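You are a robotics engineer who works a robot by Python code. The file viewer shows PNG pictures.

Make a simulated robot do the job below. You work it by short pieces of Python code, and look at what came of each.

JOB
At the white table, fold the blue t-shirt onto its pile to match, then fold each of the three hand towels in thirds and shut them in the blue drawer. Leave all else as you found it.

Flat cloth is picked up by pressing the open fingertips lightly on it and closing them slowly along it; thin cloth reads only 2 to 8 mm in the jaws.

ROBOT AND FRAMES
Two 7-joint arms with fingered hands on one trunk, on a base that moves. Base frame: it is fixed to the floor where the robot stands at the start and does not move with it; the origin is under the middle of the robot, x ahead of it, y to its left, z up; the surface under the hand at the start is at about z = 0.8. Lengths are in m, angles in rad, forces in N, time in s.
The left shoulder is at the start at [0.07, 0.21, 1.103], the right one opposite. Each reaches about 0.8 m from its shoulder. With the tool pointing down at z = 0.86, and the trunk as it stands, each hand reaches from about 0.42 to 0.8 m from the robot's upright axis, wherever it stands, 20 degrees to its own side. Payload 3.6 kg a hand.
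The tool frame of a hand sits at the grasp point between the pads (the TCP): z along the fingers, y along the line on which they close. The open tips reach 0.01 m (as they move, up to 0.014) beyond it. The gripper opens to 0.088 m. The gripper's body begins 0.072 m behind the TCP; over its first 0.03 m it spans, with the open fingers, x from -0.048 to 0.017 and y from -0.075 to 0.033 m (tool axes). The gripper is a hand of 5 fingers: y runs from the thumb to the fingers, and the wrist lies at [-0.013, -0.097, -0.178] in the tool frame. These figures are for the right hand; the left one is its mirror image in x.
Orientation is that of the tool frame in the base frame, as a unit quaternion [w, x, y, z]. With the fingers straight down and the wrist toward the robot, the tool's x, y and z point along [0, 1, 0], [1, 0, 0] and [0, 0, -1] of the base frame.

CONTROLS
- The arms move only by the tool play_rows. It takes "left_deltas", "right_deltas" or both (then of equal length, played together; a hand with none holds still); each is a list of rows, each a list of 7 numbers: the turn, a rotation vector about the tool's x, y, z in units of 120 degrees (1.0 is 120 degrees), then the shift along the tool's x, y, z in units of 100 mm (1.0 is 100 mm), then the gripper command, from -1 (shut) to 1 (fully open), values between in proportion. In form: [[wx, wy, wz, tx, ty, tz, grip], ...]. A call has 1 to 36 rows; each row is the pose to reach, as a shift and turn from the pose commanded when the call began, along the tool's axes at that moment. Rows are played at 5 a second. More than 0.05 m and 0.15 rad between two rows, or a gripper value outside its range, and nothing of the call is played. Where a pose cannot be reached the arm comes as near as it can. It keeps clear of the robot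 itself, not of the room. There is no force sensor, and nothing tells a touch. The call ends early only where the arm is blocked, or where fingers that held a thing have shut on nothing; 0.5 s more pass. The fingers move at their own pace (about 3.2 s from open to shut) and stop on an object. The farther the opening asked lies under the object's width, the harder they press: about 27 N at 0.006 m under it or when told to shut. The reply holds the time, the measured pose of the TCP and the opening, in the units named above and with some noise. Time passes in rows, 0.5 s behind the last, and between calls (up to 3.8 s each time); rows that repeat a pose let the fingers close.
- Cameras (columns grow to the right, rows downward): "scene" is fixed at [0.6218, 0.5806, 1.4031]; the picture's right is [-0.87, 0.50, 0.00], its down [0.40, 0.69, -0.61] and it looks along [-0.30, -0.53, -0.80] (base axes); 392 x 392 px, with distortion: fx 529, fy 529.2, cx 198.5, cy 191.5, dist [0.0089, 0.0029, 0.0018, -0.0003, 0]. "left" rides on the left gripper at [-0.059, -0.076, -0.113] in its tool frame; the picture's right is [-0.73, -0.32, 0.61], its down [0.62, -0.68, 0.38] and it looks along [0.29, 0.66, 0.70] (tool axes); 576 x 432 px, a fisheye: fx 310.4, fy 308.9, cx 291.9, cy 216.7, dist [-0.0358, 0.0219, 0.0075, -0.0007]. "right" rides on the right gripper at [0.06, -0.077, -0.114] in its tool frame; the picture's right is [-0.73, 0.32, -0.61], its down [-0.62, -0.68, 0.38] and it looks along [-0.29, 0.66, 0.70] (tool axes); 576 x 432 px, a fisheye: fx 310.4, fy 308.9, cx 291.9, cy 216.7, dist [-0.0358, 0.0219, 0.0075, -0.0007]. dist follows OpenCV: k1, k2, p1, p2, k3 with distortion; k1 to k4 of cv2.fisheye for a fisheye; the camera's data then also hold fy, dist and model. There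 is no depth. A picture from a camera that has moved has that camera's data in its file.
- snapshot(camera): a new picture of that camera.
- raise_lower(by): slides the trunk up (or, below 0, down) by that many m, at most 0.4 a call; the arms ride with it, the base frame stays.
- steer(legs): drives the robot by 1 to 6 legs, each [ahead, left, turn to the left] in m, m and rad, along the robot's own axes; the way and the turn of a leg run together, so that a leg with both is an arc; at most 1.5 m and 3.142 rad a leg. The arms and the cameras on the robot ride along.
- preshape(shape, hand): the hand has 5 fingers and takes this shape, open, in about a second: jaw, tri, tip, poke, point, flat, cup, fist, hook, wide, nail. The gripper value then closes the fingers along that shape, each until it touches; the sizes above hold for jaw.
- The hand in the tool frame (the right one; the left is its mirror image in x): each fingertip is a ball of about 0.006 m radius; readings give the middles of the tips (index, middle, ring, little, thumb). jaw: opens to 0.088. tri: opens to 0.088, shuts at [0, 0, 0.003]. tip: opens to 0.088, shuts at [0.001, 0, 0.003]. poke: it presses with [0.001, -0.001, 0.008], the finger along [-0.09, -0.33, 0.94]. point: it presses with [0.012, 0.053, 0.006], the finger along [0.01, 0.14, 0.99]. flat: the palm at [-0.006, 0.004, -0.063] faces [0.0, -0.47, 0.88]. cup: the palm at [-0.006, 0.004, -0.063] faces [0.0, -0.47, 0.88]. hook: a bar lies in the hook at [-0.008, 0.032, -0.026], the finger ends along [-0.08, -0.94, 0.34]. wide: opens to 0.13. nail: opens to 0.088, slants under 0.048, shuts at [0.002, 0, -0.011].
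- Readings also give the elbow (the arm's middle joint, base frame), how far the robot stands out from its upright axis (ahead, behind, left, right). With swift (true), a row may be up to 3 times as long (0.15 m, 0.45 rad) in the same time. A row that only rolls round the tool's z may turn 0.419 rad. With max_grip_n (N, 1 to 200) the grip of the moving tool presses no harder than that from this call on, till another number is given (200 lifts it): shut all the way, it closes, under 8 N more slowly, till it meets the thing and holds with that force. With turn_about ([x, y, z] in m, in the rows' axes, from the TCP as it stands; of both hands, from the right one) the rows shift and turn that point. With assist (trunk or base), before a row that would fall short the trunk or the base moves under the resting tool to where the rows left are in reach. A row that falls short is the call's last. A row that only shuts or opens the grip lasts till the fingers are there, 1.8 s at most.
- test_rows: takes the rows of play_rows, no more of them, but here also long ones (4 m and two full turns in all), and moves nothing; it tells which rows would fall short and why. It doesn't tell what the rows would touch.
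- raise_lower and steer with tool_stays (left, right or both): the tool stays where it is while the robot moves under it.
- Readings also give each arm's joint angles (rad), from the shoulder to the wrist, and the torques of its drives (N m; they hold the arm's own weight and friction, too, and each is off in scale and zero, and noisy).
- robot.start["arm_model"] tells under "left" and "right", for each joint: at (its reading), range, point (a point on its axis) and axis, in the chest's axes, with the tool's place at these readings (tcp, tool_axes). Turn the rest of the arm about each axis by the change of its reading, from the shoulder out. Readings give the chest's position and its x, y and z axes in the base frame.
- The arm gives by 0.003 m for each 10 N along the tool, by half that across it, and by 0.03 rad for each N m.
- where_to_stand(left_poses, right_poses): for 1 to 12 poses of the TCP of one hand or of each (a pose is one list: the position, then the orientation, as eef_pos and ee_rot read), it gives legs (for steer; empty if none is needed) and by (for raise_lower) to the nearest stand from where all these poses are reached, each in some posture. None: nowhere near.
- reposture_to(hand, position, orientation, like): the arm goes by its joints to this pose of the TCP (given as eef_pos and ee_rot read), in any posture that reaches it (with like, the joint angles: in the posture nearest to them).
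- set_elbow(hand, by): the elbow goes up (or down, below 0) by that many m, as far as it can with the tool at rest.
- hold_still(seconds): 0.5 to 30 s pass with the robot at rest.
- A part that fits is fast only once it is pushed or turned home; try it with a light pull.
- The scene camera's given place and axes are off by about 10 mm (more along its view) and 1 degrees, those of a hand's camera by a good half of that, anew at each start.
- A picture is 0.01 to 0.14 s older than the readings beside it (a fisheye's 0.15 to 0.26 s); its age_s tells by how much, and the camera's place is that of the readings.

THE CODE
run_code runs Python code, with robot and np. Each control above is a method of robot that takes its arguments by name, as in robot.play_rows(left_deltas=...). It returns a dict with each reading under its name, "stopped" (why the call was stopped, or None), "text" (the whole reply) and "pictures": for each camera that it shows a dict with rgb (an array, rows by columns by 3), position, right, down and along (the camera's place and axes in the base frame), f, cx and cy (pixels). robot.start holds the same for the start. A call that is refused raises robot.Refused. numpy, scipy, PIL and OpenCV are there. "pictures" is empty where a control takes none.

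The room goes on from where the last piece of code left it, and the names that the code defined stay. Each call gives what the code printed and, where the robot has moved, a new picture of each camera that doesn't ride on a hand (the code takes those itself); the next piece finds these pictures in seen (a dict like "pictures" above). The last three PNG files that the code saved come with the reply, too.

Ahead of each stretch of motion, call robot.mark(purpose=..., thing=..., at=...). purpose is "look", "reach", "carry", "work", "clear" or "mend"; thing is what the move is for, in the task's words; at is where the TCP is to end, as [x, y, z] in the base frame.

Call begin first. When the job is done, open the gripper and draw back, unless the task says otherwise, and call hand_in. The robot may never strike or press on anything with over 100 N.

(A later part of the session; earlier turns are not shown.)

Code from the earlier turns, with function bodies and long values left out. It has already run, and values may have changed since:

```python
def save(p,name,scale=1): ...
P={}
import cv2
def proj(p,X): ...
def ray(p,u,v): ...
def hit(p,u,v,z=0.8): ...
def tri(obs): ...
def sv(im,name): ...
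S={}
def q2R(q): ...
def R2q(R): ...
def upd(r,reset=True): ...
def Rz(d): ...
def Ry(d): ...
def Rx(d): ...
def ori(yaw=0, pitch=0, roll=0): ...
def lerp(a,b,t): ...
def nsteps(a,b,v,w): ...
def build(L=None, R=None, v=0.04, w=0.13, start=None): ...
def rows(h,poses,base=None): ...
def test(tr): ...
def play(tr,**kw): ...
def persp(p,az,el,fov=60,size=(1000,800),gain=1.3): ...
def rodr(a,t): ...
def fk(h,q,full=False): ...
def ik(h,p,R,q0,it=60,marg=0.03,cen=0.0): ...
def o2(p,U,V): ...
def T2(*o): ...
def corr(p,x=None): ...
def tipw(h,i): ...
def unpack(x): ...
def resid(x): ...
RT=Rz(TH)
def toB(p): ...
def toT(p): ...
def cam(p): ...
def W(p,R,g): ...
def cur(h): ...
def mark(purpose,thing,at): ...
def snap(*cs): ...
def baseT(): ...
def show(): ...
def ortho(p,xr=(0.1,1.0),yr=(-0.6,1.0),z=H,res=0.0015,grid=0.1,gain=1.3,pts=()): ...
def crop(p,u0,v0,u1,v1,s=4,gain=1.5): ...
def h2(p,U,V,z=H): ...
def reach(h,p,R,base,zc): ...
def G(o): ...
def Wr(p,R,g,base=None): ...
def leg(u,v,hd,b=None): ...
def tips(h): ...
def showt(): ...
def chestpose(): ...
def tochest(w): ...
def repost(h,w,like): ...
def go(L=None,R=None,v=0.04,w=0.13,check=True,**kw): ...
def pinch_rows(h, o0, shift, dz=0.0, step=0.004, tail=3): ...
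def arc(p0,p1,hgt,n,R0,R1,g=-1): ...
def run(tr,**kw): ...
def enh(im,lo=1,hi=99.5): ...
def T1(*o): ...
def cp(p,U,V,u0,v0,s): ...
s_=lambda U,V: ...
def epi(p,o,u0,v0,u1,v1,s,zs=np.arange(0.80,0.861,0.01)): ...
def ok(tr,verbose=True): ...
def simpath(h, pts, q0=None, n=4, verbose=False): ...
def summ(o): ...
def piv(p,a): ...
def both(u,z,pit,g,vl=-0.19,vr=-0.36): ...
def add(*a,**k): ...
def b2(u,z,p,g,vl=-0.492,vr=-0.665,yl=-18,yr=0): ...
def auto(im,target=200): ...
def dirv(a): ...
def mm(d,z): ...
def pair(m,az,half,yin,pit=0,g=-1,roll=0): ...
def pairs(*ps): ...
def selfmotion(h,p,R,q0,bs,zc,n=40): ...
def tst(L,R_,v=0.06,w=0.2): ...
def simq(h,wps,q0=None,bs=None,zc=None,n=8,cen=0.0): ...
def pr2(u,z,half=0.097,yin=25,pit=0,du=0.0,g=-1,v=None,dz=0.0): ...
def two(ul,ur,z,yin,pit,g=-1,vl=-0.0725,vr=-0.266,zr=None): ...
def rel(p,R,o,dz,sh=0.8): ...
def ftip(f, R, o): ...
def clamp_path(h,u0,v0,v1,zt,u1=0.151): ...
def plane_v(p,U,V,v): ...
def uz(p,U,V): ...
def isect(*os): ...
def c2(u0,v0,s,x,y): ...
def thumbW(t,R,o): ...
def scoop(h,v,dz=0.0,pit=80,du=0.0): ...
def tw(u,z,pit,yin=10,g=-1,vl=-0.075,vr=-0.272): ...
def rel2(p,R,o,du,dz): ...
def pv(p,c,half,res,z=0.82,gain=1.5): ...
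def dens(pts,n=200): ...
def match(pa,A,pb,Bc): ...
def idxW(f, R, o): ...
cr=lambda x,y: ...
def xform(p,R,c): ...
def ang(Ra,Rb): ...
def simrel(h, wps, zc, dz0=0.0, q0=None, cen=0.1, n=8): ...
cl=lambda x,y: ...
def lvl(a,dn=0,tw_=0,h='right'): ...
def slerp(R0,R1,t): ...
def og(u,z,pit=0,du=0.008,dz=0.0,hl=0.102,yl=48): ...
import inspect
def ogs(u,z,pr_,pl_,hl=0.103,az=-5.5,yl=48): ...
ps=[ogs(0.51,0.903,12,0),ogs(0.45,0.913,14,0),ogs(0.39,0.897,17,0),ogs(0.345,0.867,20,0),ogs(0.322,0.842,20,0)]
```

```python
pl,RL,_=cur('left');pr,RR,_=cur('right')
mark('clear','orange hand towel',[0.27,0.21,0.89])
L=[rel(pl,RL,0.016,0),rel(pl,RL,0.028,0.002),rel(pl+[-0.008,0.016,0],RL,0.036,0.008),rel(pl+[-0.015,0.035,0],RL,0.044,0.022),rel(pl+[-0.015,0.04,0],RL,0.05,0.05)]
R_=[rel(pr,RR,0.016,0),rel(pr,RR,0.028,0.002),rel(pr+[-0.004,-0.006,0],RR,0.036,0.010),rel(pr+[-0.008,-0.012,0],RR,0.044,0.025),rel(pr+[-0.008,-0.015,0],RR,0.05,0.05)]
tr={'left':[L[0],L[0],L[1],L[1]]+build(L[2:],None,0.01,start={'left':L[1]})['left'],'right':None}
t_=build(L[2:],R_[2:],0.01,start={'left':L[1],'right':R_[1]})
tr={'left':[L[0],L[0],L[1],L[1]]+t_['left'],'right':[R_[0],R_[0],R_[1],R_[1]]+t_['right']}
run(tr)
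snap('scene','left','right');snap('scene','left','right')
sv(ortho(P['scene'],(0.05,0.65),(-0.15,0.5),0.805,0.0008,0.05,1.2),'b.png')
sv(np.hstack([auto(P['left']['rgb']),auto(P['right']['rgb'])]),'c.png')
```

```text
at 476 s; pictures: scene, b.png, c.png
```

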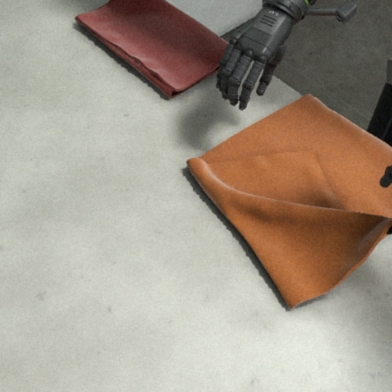

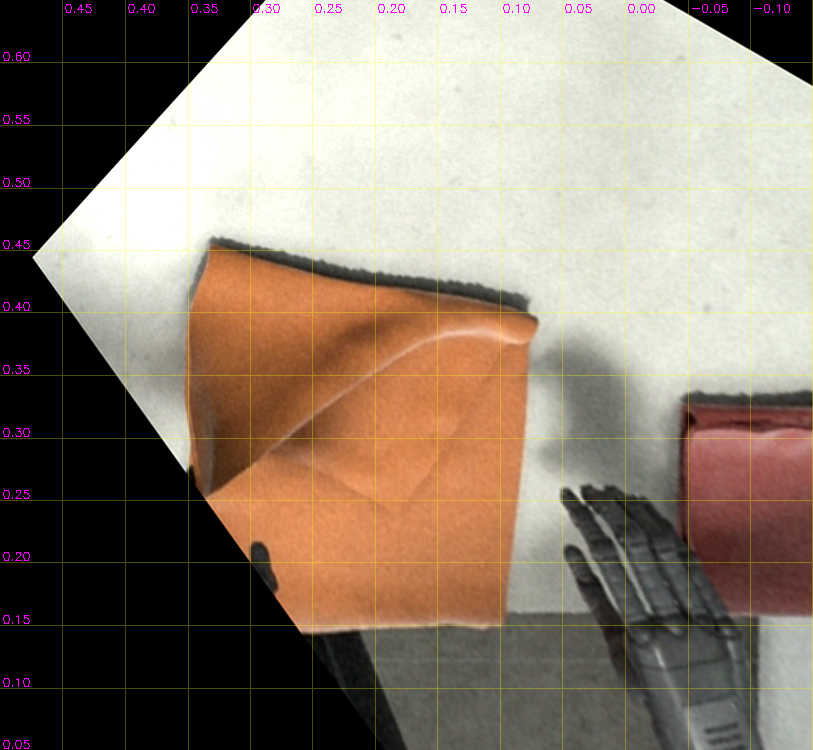

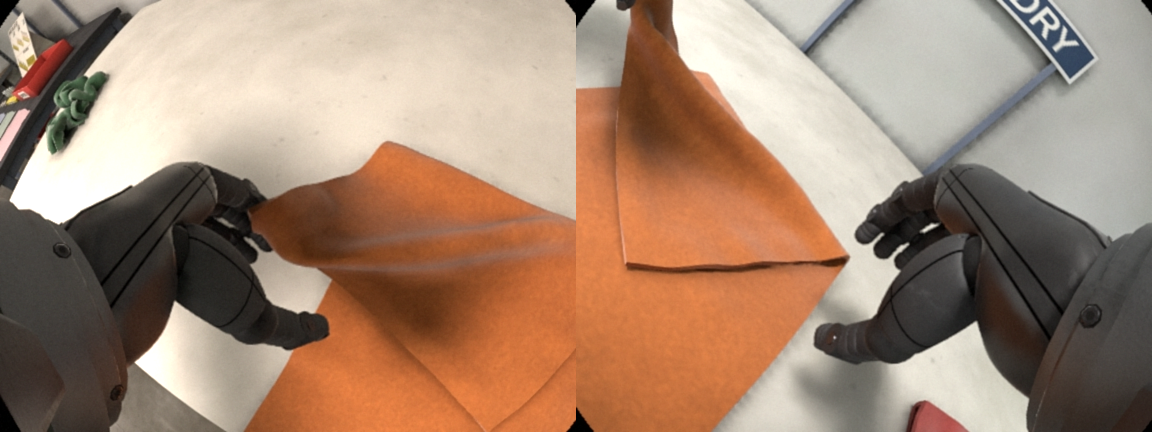

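```python
OL,OR,OS=P['left'],P['right'],P['scene']
sv(np.hstack([crop(OL,190,150,370,330,5,1.8),crop(OR,0,0,150,150,6,1.8)]),'a.png')
sv(np.vstack([auto(cv2.resize(OR['rgb'],None,fx=2,fy=2,interpolation=cv2.INTER_CUBIC)),auto(cv2.resize(OL['rgb'],None,fx=2,fy=2,interpolation=cv2.INTER_CUBIC))]),'b.png')
sv(crop(OS,172,80,392,320,5,1.2),'c.png')
showt();print(tips('left').round(3),cur('left')[0],cur('right')[0])
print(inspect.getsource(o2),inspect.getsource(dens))
```

```text
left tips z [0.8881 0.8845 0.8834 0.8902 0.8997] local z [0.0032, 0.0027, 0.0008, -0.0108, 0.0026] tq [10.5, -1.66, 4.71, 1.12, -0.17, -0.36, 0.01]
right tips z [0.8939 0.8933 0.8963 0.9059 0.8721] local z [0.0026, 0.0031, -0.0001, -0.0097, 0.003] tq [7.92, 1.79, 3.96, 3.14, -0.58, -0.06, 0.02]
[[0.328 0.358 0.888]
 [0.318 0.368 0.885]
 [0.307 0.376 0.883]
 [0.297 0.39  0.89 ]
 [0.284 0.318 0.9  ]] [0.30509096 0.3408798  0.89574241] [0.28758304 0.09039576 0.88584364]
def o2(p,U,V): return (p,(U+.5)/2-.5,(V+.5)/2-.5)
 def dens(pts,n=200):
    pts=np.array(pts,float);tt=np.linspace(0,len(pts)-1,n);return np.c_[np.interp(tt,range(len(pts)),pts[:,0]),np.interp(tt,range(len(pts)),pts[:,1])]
at 476 s; pictures: a.png, b.png, c.png
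```

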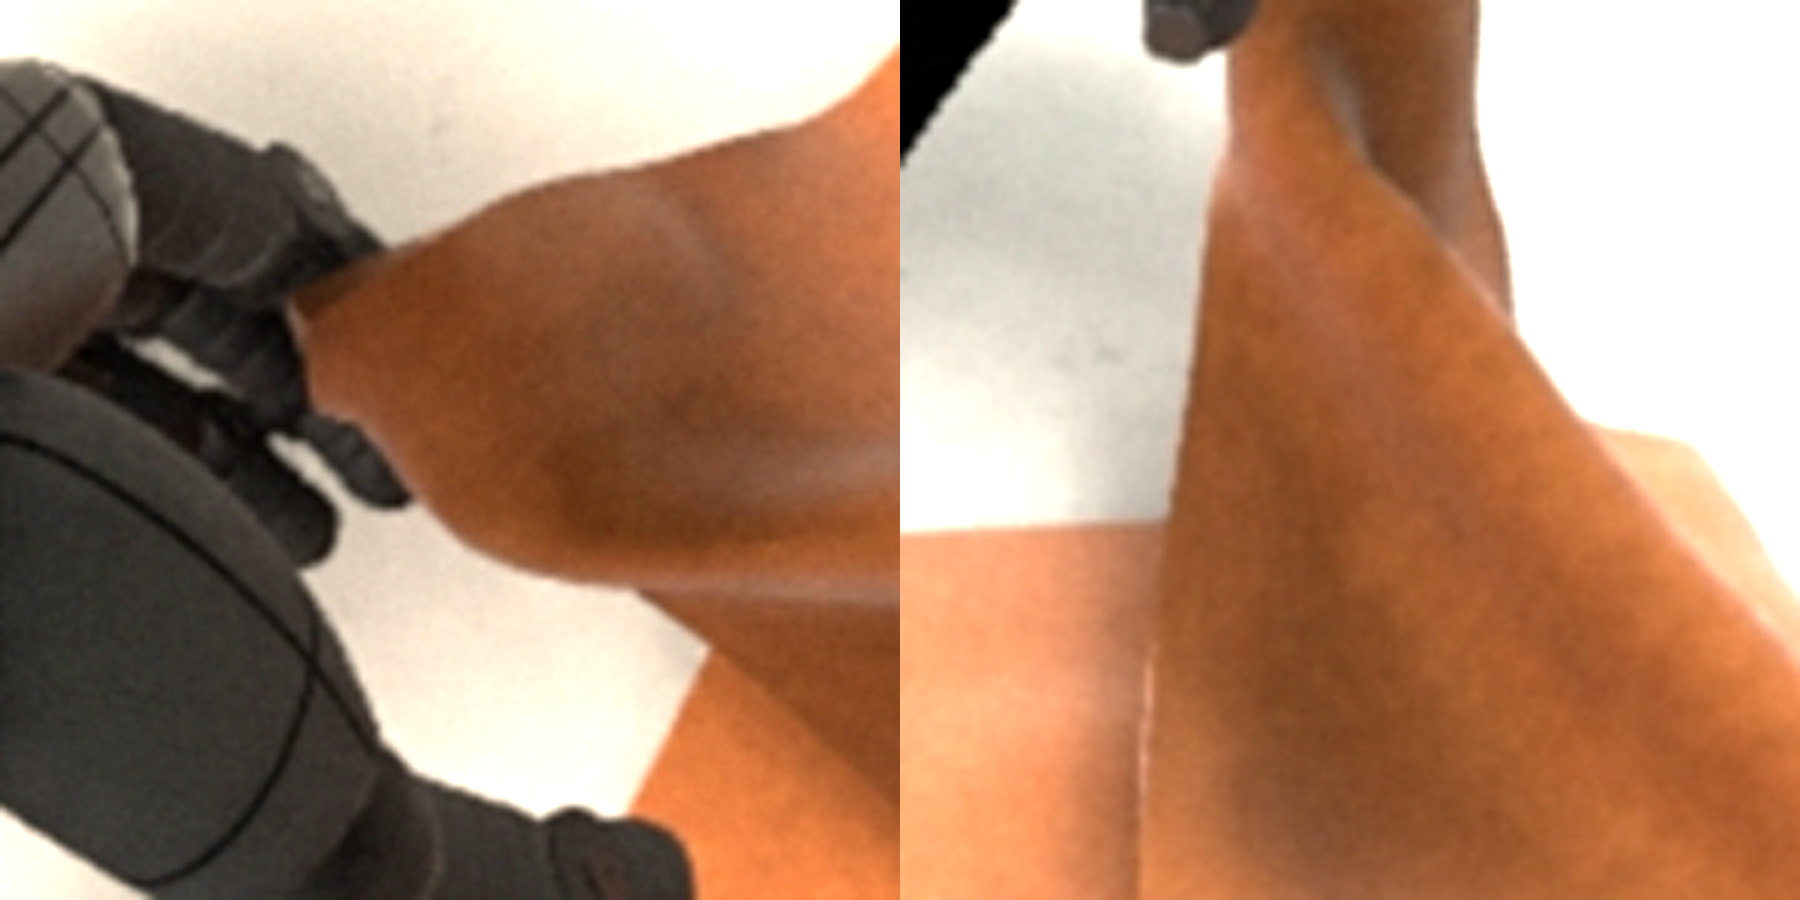

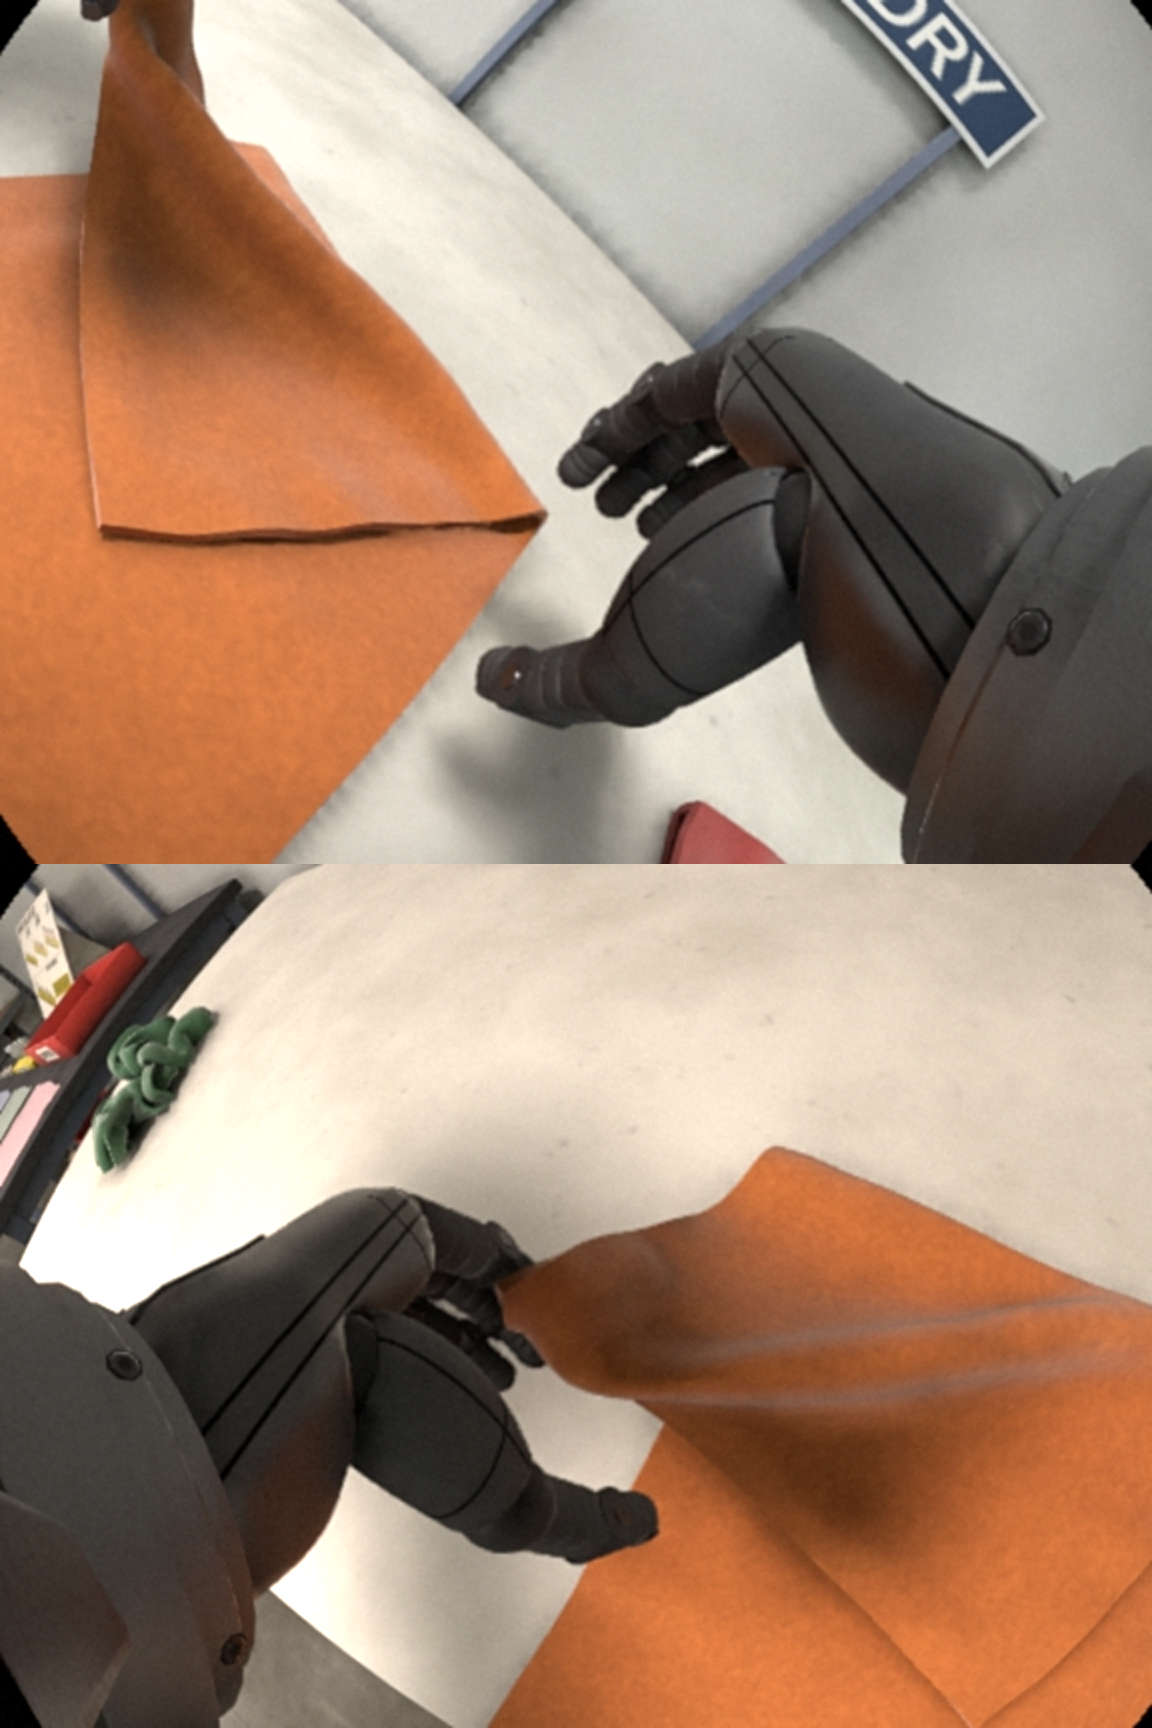

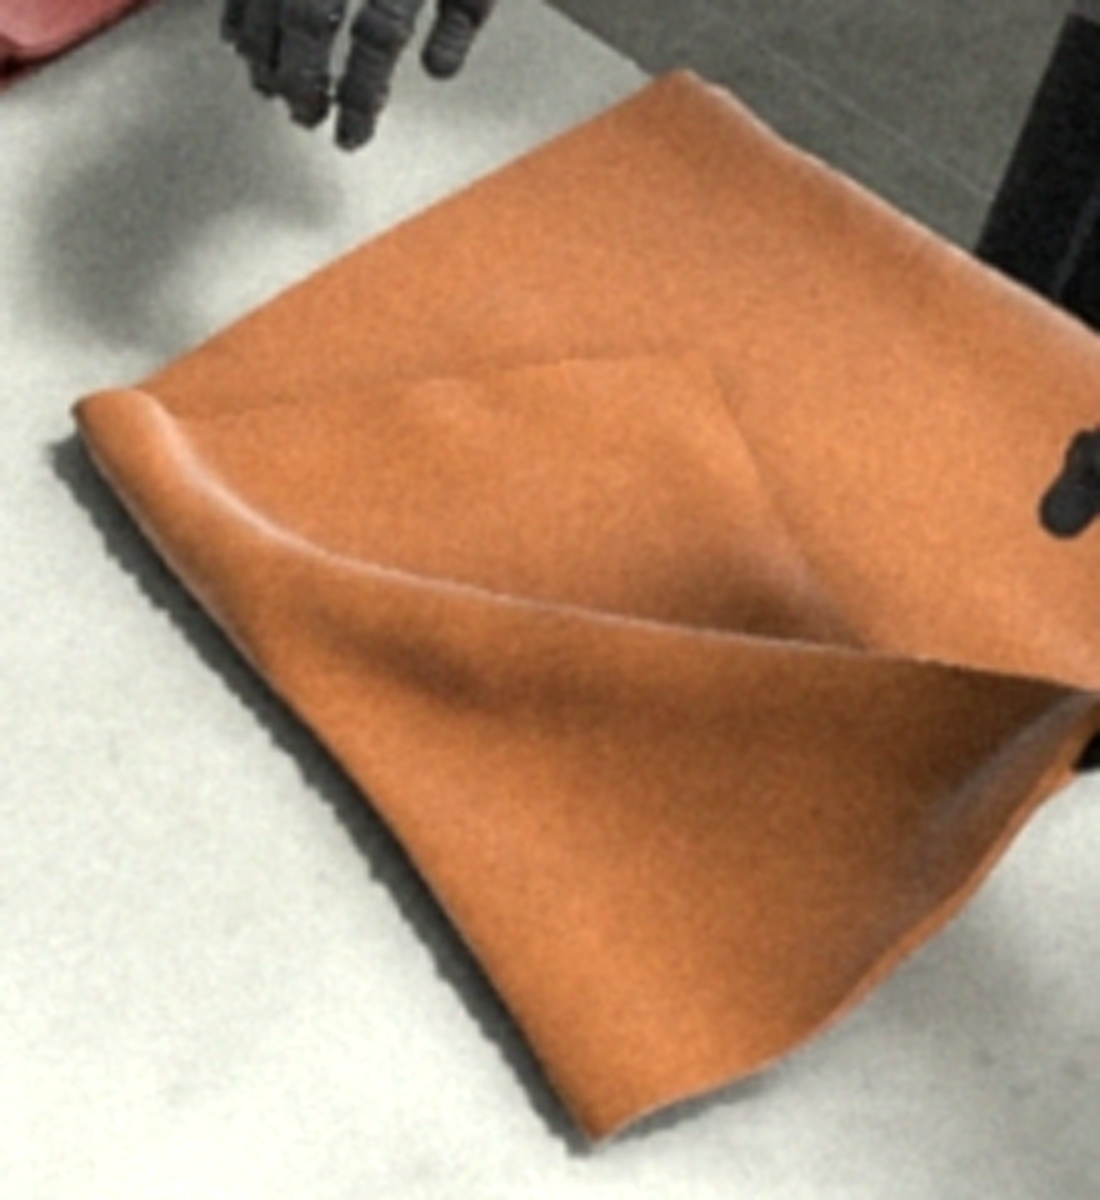

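```python
B_=T2((OR,102,530),(OL,980,1727-864),(OS,*c2(172,80,5,700,352)))
CR_=T2((OR,546,515),(OS,*c2(172,80,5,80,405)))
CL_=T2((OR,262,146),(OL,775,1148-864),(OS,*c2(172,80,5,597,1138)))
print('edge');E_=match(OR,[(97,490),(90,440),(84,390),(80,330),(80,270),(85,200),(95,120),(103,60)],OL,[(980,863),(900,780),(820,700),(745,625),(665,558),(635,536)])
print('side');E2_=match(OR,[(160,532),(250,533),(330,530),(400,525),(480,521)],OS,[c2(172,80,5,x,y) for x,y in[(700,352),(570,360),(430,380),(300,400),(180,418)]])
print(hit(OL,250,212,0.895))
```

```text
[0.2427 0.1829 0.808 ] [0.0004 0.0007 0.0009]
[0.4005 0.08   0.8191] [0. 0.]
[0.4512 0.3369 0.813 ] [0.0074 0.0027 0.0064]
edge
[0.249 0.193 0.809] 0.0
[0.257 0.209 0.809] 0.0
[0.266 0.227 0.808] 0.0
[0.277 0.248 0.81 ] 0.0
[0.288 0.272 0.814] 0.0
[0.303 0.301 0.822] 0.0
[0.313 0.329 0.841] 0.0
[0.315 0.34  0.862] 0.0017
side
[0.258 0.172 0.809] 0.0
[0.283 0.155 0.81 ] 0.0002
[0.309 0.139 0.81 ] 0.0001
[0.336 0.123 0.811] 0.0001
[0.373 0.101 0.811] 0.0001
[0.3302601  0.37945827 0.895     ]
at 476 s; pictures: none, as the robot has not moved
```

```python
pl,RL,_=cur('left')
pl_closed=pl+RL[:,1]*0.0225+[0.04,-0.01,0.045]
print(pl_closed)
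for bu,bv in[(-0.098,0.193),(-0.2,0.193),(-0.25,0.193),(-0.25,0.25)]:
    for yw in(-15,-30):
        Rr=ori(yw,38)
        pts=[(np.array([0.23,0.2,0.87]),ori(yw/2,30),(bu,bv,0),1.214),(np.array([0.27,0.245,0.832]),Rr,(bu,bv,0),1.214),(np.array([0.30,0.2,0.832]),Rr,(bu,bv,0),1.214),(np.array([0.48,0.09,0.91]),ori(8,20),(bu,bv,0),1.214)]
        o=simpath('right',pts,q0=S['right_joint angles'])
        print(bu,bv,yw,summ(o),o[1][1].round(2),o[1][2].round(2))
    o=simpath('left',[(pl_closed,RL,(bu,bv,0),1.214),(np.array([0.49,0.30,0.91]),RL,(bu,bv,0),1.214),(np.array([0.49,0.30,0.91]),ori(30,0,-15),(bu,bv,0),1.214)],q0=S['left_joint angles']);print(' left',summ(o),o[0][1].round(2))
print(robot.start['arm_model']['right']['range'])
```

```text
[0.3598174  0.34723517 0.9360644 ]
-0.098 0.193 -15 ok ok ok ok [-0.3  -0.17 -0.9   1.69 -1.59 -1.14  1.38] [-0.1   0.06  0.92]
-0.098 0.193 -30 ok ok ok ok [-0.29 -0.36 -0.83  1.5  -1.76 -1.33  1.51] [-0.09  0.11  0.94]
 left ok ok ok [ 1.74  0.78 -2.11  2.19  0.93 -1.31  2.52]
-0.2 0.193 -15 ok ok ok ok [ 0.01 -0.2  -0.83  1.49 -1.36 -1.13  1.35] [-0.11  0.06  0.92]
-0.2 0.193 -30 ok ok ok ok [ 0.06 -0.37 -0.77  1.27 -1.52 -1.34  1.5 ] [-0.09  0.11  0.94]
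 left ok ok ok [ 1.71  0.64 -2.06  1.77  1.06 -1.16  2.26]
-0.25 0.193 -15 ok ok ok ok [ 0.18 -0.2  -0.82  1.35 -1.26 -1.13  1.38] [-0.11  0.06  0.93]
-0.25 0.193 -30 ok ok ok ok [ 0.25 -0.37 -0.76  1.1  -1.39 -1.35  1.54] [-0.09  0.11  0.95]
 left ok 0.013 0.002 [ 1.68  0.55 -2.04  1.53  1.15 -1.1   2.11]
-0.25 0.25 -15 ok ok ok ok [ 0.11 -0.08 -0.74  1.53 -1.2  -1.06  1.31] [-0.13  0.08  0.91]
-0.25 0.25 -30 ok ok ok ok [ 0.13 -0.27 -0.66  1.34 -1.41 -1.24  1.43] [-0.12  0.14  0.93]
 left ok 0.027 0.020 [ 1.67  0.41 -2.02  1.47  1.17 -1.14  2.19]
[[-1.15192, 2.96706], [-0.40143, 2.56563], [-2.56563, 2.56563], [0.03491, 2.51327], [-2.86234, 2.86234], [-1.41372, 1.41372], [-3.00197, 3.00197]]
at 476 s; pictures: none, as the robot has not moved
```

```python
mark('mend','orange hand towel: raise the flap edge',pl_closed)
pl,RL,_=cur('left');seq=[]
for i,o in enumerate([0.044,0.038,0.032,0.026,0.02,0.014,0.008,0,0,0]):
    f=min(1,(i+1)/9);oo=max(o,0.005)
    seq.append(W(pl+RL[:,1]*(0.05-oo)/2+f*np.array([0.04,-0.01,0.045]),RL,G(o)))
run({'left':seq},max_grip_n=12)
r=robot.steer(legs=[leg(-0.22,0.2,0)],tool_stays='left');upd(r,True);print(baseT(),r['stopped']);showt()
snap('scene','left','right');snap('scene','left','right')
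OL,OR,OS=P['left'],P['right'],P['scene']
sv(np.vstack([auto(cv2.resize(OR['rgb'],None,fx=2,fy=2,interpolation=cv2.INTER_CUBIC)),auto(cv2.resize(OL['rgb'],None,fx=2,fy=2,interpolation=cv2.INTER_CUBIC))]),'b.png')
sv(crop(OS,172,80,392,320,5,1.2),'c.png');print(cur('left')[0],cur('right')[0],toT(S['left_eef_pos']))
```

```text
(np.float64(-0.22130078957908922), np.float64(0.20233091837796738), np.float64(0.23211369774728752)) None
left tips z [0.9351 0.9324 0.9308 0.9366 0.9341] local z [0.004, 0.0021, 0.0, -0.0098, 0.0029] tq [14.66, -1.11, 5.66, -0.42, -0.37, -0.16, 0.01]
right tips z [0.8943 0.8937 0.8968 0.9063 0.8725] local z [0.0026, 0.0031, -0.0001, -0.0097, 0.003] tq [7.42, 2.3, 3.9, 3.37, -0.64, -0.1, 0.03]
[0.35688002 0.34787086 0.9364    ] [0.1623782  0.09949693 0.8861    ] [0.35688002 0.34787086 0.9364    ]
at 482 s; pictures: scene, b.png, c.png
```

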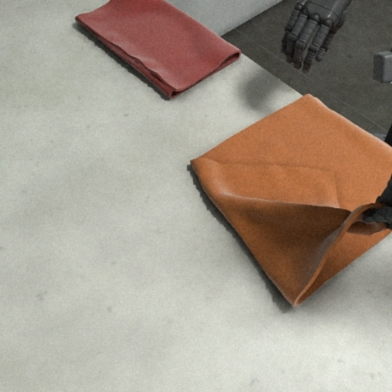

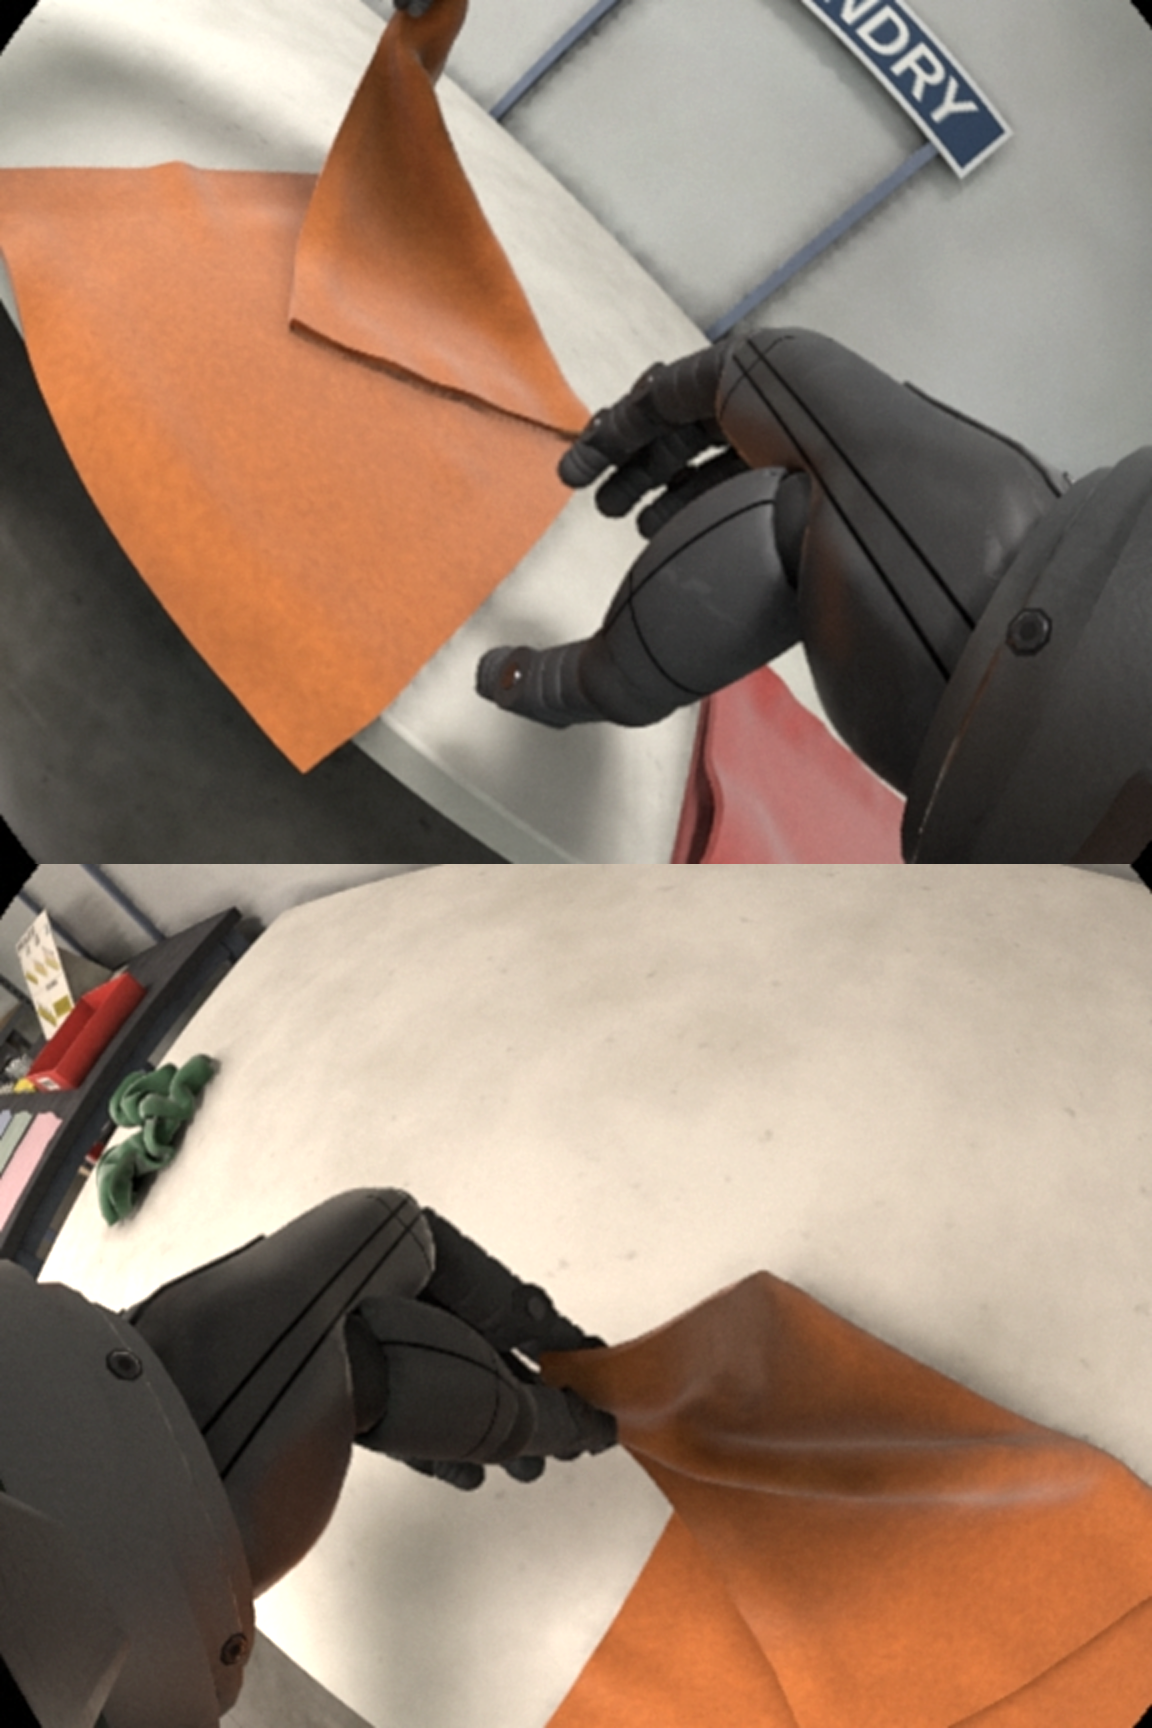

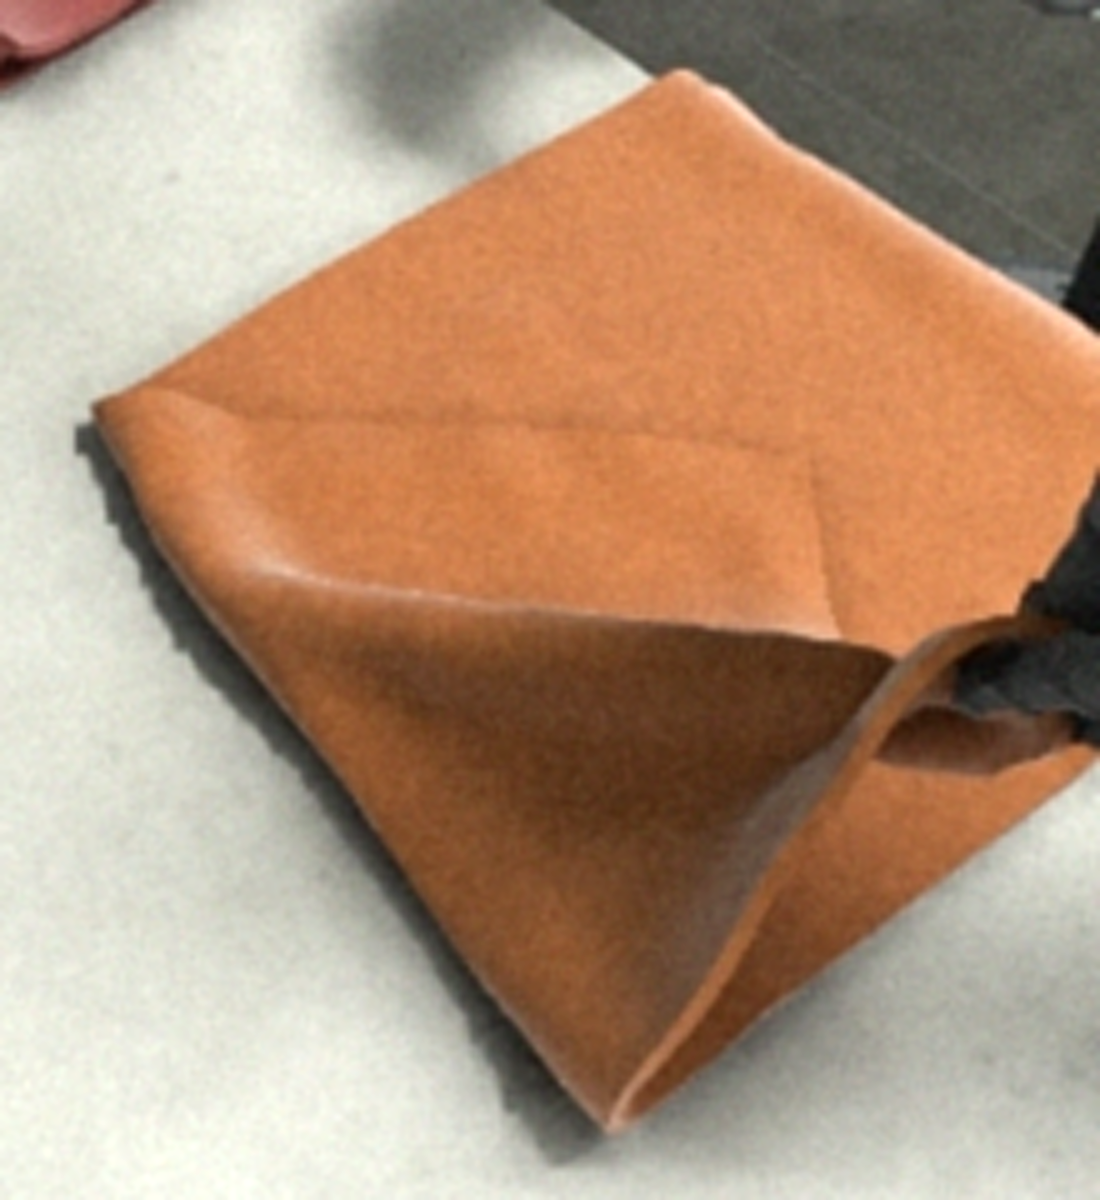

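```python
B_=T2((OR,291,324),(OS,*c2(172,80,5,808,455)))
print('edge');E_=match(OR,[(293,295),(293,262),(302,225),(317,175),(335,130),(360,80)],OL,[(830,940),(795,863),(775,808),(748,765),(730,715),(700,680),(672,645)])
print('edge S');E_=match(OR,[(293,295),(293,262),(302,225)],OS,[c2(172,80,5,x,y) for x,y in[(808,455),(820,530),(835,635)]])
print('side');E2_=match(OR,[(330,340),(380,362),(450,392),(520,418)],OS,[c2(172,80,5,x,y) for x,y in[(808,455),(690,435),(520,418),(380,420),(240,418)]])
print('right near corner',plane_v(OR,304,772,0.10),h2(OR,382,717,0.803),h2(OR,304,772,0.80),h2(OR,304,772,0.79))
print('left',h2(OR,0,168,0.803),h2(OR,180,163,0.803),h2(OR,0,245,0.803),h2(OR,25,345,0.803),h2(OR,100,510,0.80),h2(OR,200,650,0.80))
sv(auto(ortho(OR,(0.05,0.5),(0.0,0.45),0.804,0.0005,0.05,1.0)),'a.png')
```

```text
[0.2484 0.2306 0.8078] [0.0001 0.0001]
edge
[0.258 0.242 0.812] 0.0
[0.28  0.264 0.809] 0.0
[0.296 0.281 0.817] 0.0
[0.323 0.307 0.829] 0.0
[0.334 0.322 0.851] 0.0
[0.34 0.33 0.88] 0.0026
edge S
[0.263 0.245 0.809] 0.0
[0.282 0.265 0.808] 0.0
[0.298 0.28  0.816] 0.0017
side
[0.261 0.215 0.809] 0.0001
[0.278 0.194 0.81 ] 0.0002
[0.305 0.163 0.81 ] 0.0001
[0.342 0.129 0.809] 0.0001
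right near corner [0.1238 0.1    0.7826] [0.1486658  0.09437337 0.803     ] [0.1162484  0.10306091 0.8       ] [0.12057635 0.1012968  0.79      ]
left [0.16286884 0.36361877 0.803     ] [0.26666074 0.35605128 0.803     ] [0.14504018 0.31528283 0.803     ] [0.13368104 0.26512133 0.803     ] [0.12518617 0.20017523 0.8       ] [0.12135627 0.14835607 0.8       ]
at 482 s; pictures: a.png
```

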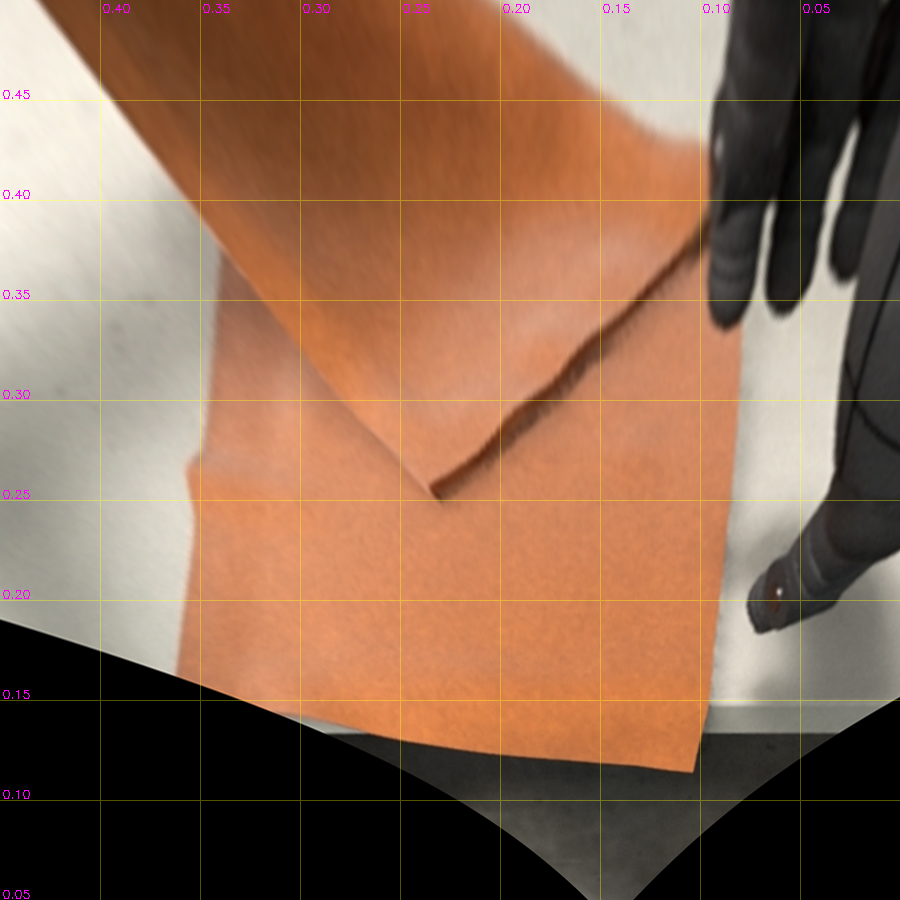

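```python
def hd(az,dep,tw_,h='right'):
    s=1 if h=='right' else -1
    return ori(az,90-dep)@Rz(tw_*s)
print(hd(-8,45,40).round(2))
for az,tw_ in[(-8,40),(-15,30),(0,45),(-20,15)]:
    R1=hd(az,46,tw_)
    seq=[thumbW([0.24,0.27,0.85],hd(az/2,55,tw_*0.7),0.05),thumbW([0.298,0.328,0.83],R1,0.05),thumbW([0.305,0.323,0.8135],R1,0.05),thumbW([0.33,0.285,0.8135],R1,0.045),thumbW([0.275,0.22,0.82],hd(az,48,15),0.035)]
    print(az,tw_,[ (q_.round(2).tolist(),e_) for q_,e_ in simq('right',seq,zc=1.214,cen=0.1)][2:4])
    print('  cam',(toT(seq[2][0])+R1@[0.06,-0.077,-0.114]).round(3),'wrist',(toT(seq[2][0])+R1@[-0.013,-0.097,-0.178]).round(3))
```

```text
[[ 0.56  0.45  0.7 ]
 [ 0.7  -0.71 -0.1 ]
 [ 0.45  0.54 -0.71]]
-8 40 [([0.36, -0.37, -0.86, 0.96, -1.27, -1.38, 2.12], np.float64(0.025)), ([0.43, -0.37, -0.82, 0.88, -1.25, -1.38, 2.15], np.float64(0.003))]
  cam [0.237 0.409 0.9  ] wrist [0.143 0.379 0.903]
-15 30 [([0.36, -0.37, -0.86, 0.96, -1.32, -1.38, 2.02], np.float64(0.034)), ([0.43, -0.37, -0.81, 0.87, -1.3, -1.38, 2.05], np.float64(0.013))]
  cam [0.239 0.418 0.891] wrist [0.145 0.388 0.899]
0 45 [([0.4, -0.37, -0.92, 0.93, -1.19, -1.38, 2.17], np.float64(0.004)), ([0.36, -0.35, -0.76, 0.99, -1.29, -1.27, 2.11], np.float64(0.0))]
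  cam [0.231 0.398 0.905] wrist [0.139 0.36  0.905]
-20 15 [([0.4, -0.37, -0.93, 0.91, -1.29, -1.38, 1.86], np.float64(0.027)), ([0.47, -0.37, -0.89, 0.82, -1.27, -1.38, 1.91], np.float64(0.005))]
  cam [0.233 0.424 0.878] wrist [0.143 0.387 0.897]
at 482 s; pictures: none, as the robot has not moved
```

```python
def TP(w): return toT(w[0]),RT.T@w[1]
pl,RL,_=cur('left')
R1=hd(-5,46,40)
seq=[thumbW([0.24,0.28,0.85],hd(0,55,28),0.05),thumbW([0.298,0.328,0.83],R1,0.05),thumbW([0.305,0.323,0.8135],R1,0.05),thumbW([0.33,0.285,0.8135],R1,0.045),thumbW([0.275,0.22,0.82],hd(-8,48,15),0.035),W([0.33,0.13,0.87],ori(15,30),-1),W([0.48,0.09,0.91],ori(20,15),-1),W([0.31,0.11,0.84],ori(20,25),-1)]
for b in[(-0.22,0.28,0),(-0.22,0.33,0),(-0.18,0.30,0),(-0.18,0.34,0),(-0.2,0.3,-10)]:
    o=simpath('right',[(*TP(w),b,1.214) for w in seq],q0=S['right_joint angles'])
    print(b,summ(o),o[2][1].round(2),(o[2][2]-[b[0],b[1],0]).round(2))
    o=simpath('left',[(pl,RL,b,1.214),(np.array([0.49,0.305,0.91]),RL,b,1.214),(np.array([0.49,0.305,0.91]),ori(30,-5,-15),b,1.214),(np.array([0.33,0.32,0.84]),ori(30,10,-15),b,1.214)],q0=S['left_joint angles']);print(' left',summ(o),o[0][1].round(2),o[3][1].round(2))
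```

```text
(-0.22, 0.28, 0) ok ok ok ok ok ok ok ok [ 0.19 -0.29 -0.69  1.22 -1.4  -1.24  1.97] [ 0.15 -0.11  0.94]
 left ok ok ok ok [ 1.68  0.38 -2.03  1.6   1.14 -1.2   2.33] [ 1.25  0.34 -1.91  1.64  0.34 -1.38  2.29]
(-0.22, 0.33, 0) ok ok ok ok ok ok ok ok [ 0.12 -0.19 -0.62  1.39 -1.36 -1.16  1.9 ] [ 0.13 -0.14  0.92]
 left ok 0.022 0.017 ok [ 1.68  0.23 -2.02  1.5   1.19 -1.22  2.37] [ 1.31  0.16 -1.99  1.53  0.45 -1.38  2.37]
(-0.18, 0.3, 0) ok ok ok ok ok ok ok ok [ 0.02 -0.25 -0.67  1.43 -1.46 -1.21  1.91] [ 0.1  -0.12  0.92]
 left ok ok ok ok [ 1.71  0.36 -2.05  1.74  1.12 -1.25  2.49] [ 1.49  0.16 -2.25  1.75  0.53 -1.38  2.63]
(-0.18, 0.34, 0) ok ok ok ok ok ok ok ok [-0.02 -0.17 -0.62  1.55 -1.41 -1.15  1.86] [ 0.08 -0.14  0.91]
 left ok ok ok ok [ 1.71  0.23 -2.04  1.66  1.17 -1.26  2.51] [ 1.49  0.04 -2.24  1.65  0.61 -1.38  2.64]
(-0.2, 0.3, -10) ok ok ok ok ok ok ok ok [ 0.19 -0.31 -0.84  1.2  -1.36 -1.21  1.97] [ 0.12 -0.12  0.94]
 left ok ok ok ok [ 1.73  0.59 -2.08  1.83  1.09 -1.28  2.51] [ 1.54  0.34 -2.32  1.83  0.54 -1.38  2.73]
at 482 s; pictures: none, as the robot has not moved
```

```python
mark('mend','orange hand towel: loose corner of the flap',[0.31,0.31,0.84])
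r=robot.steer(legs=[leg(-0.22,0.285,0)],tool_stays='left');upd(r,True);print(baseT(),r['stopped'])
go(None,[thumbW([0.24,0.29,0.852],hd(0,55,28),0.05),thumbW([0.285,0.325,0.826],R1,0.05)],v=0.03)
snap('scene','left','right');snap('scene','left','right')
OL,OR,OS=P['left'],P['right'],P['scene']
def both(name='b.png'): sv(np.vstack([auto(cv2.resize(P['right']['rgb'],None,fx=2,fy=2,interpolation=cv2.INTER_CUBIC)),auto(cv2.resize(P['left']['rgb'],None,fx=2,fy=2,interpolation=cv2.INTER_CUBIC))]),name)
both();sv(crop(OS,172,80,392,320,5,1.2),'c.png');print(tips('right').round(3))
```

```text
(np.float64(-0.22213835166771217), np.float64(0.28096391711099106), np.float64(-0.3408440973835347)) None
right hand would fall short: row 9 (row 9: the arm would meet the robot's body; short by 0.008 m and 0.052 rad; the last pose is in reach with the trunk moved by -0.35 m; with assist the robot looks for a place from which the rows are in reach)
right fingertips at the last pose, as now bent (base frame): [[0.253, 0.345, 0.861], [0.248, 0.334, 0.855], [0.241, 0.322, 0.851], [0.23, 0.309, 0.853], [0.213, 0.376, 0.826]]
Traceback (most recent call last):
  File "code212", line 3, in <module>
    go(None,[thumbW([0.24,0.29,0.852],hd(0,55,28),0.05),thumbW([0.285,0.325,0.826],R1,0.05)],v=0.03)
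    ~~^^^^^^^^^^^^^^^^^^^^^^^^^^^^^^^^^^^^^^^^^^^^^^^^^^^^^^^^^^^^^^^^^^^^^^^^^^^^^^^^^^^^^^^^^^^^^^
  File "code25", line 12, in go
    print(r['text']); raise RuntimeError('not reachable, nothing moved')
                      ^^^^^^^^^^^^^^^^^^^^^^^^^^^^^^^^^^^^^^^^^^^^^^^^^^
RuntimeError: not reachable, nothing moved
at 484 s; pictures: scene
```

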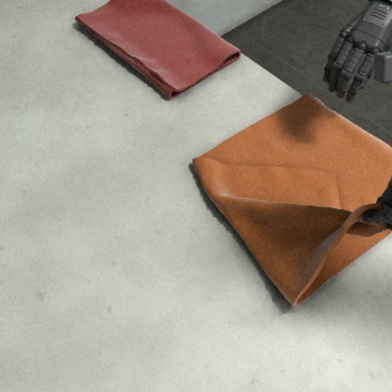

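```python
for az,dep,tw_ in[(10,46,45),(20,46,55),(10,55,35),(15,50,45)]:
    R1=hd(az,dep,tw_)
    seq=[thumbW([0.24,0.29,0.852],hd(az,55,28),0.05),thumbW([0.305,0.323,0.8135],R1,0.05),thumbW([0.33,0.285,0.8135],R1,0.045),thumbW([0.275,0.22,0.82],hd(-5,48,15),0.035)]
    print(az,dep,tw_,R1[:,1].round(2),tst(None,seq,0.03,0.13))
```

```text
10 46 45 [ 0.62 -0.61  0.49] (13, 'every row is in reach')
20 46 55 [ 0.67 -0.63  0.4 ] (15, 'every row is in reach')
10 55 35 [ 0.76 -0.45  0.47] (13, 'every row is in reach')
15 50 45 [ 0.71 -0.54  0.45] (13, 'every row is in reach')
at 484 s; pictures: scene
```

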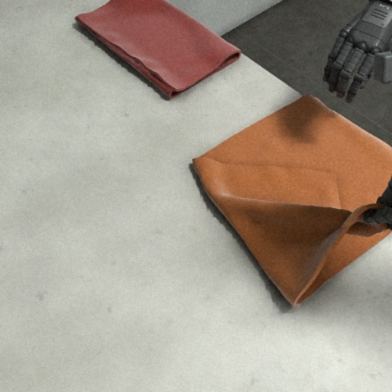

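```python
R1=hd(10,46,45)
go(None,[thumbW([0.235,0.28,0.85],hd(10,55,30),0.05),thumbW([0.275,0.312,0.822],R1,0.05)],v=0.03)
snap('scene','left','right');snap('scene','left','right')
OL,OR,OS=P['left'],P['right'],P['scene']
def both(name='b.png'): sv(np.vstack([auto(cv2.resize(P['right']['rgb'],None,fx=2,fy=2,interpolation=cv2.INTER_CUBIC)),auto(cv2.resize(P['left']['rgb'],None,fx=2,fy=2,interpolation=cv2.INTER_CUBIC))]),name)
both();sv(crop(OS,172,80,392,320,5,1.2),'c.png');print(tips('right').round(3))
```

```text
[[0.315 0.281 0.855]
 [0.31  0.269 0.848]
 [0.303 0.258 0.843]
 [0.292 0.246 0.845]
 [0.275 0.315 0.821]]
at 487 s; pictures: scene, b.png, c.png
```

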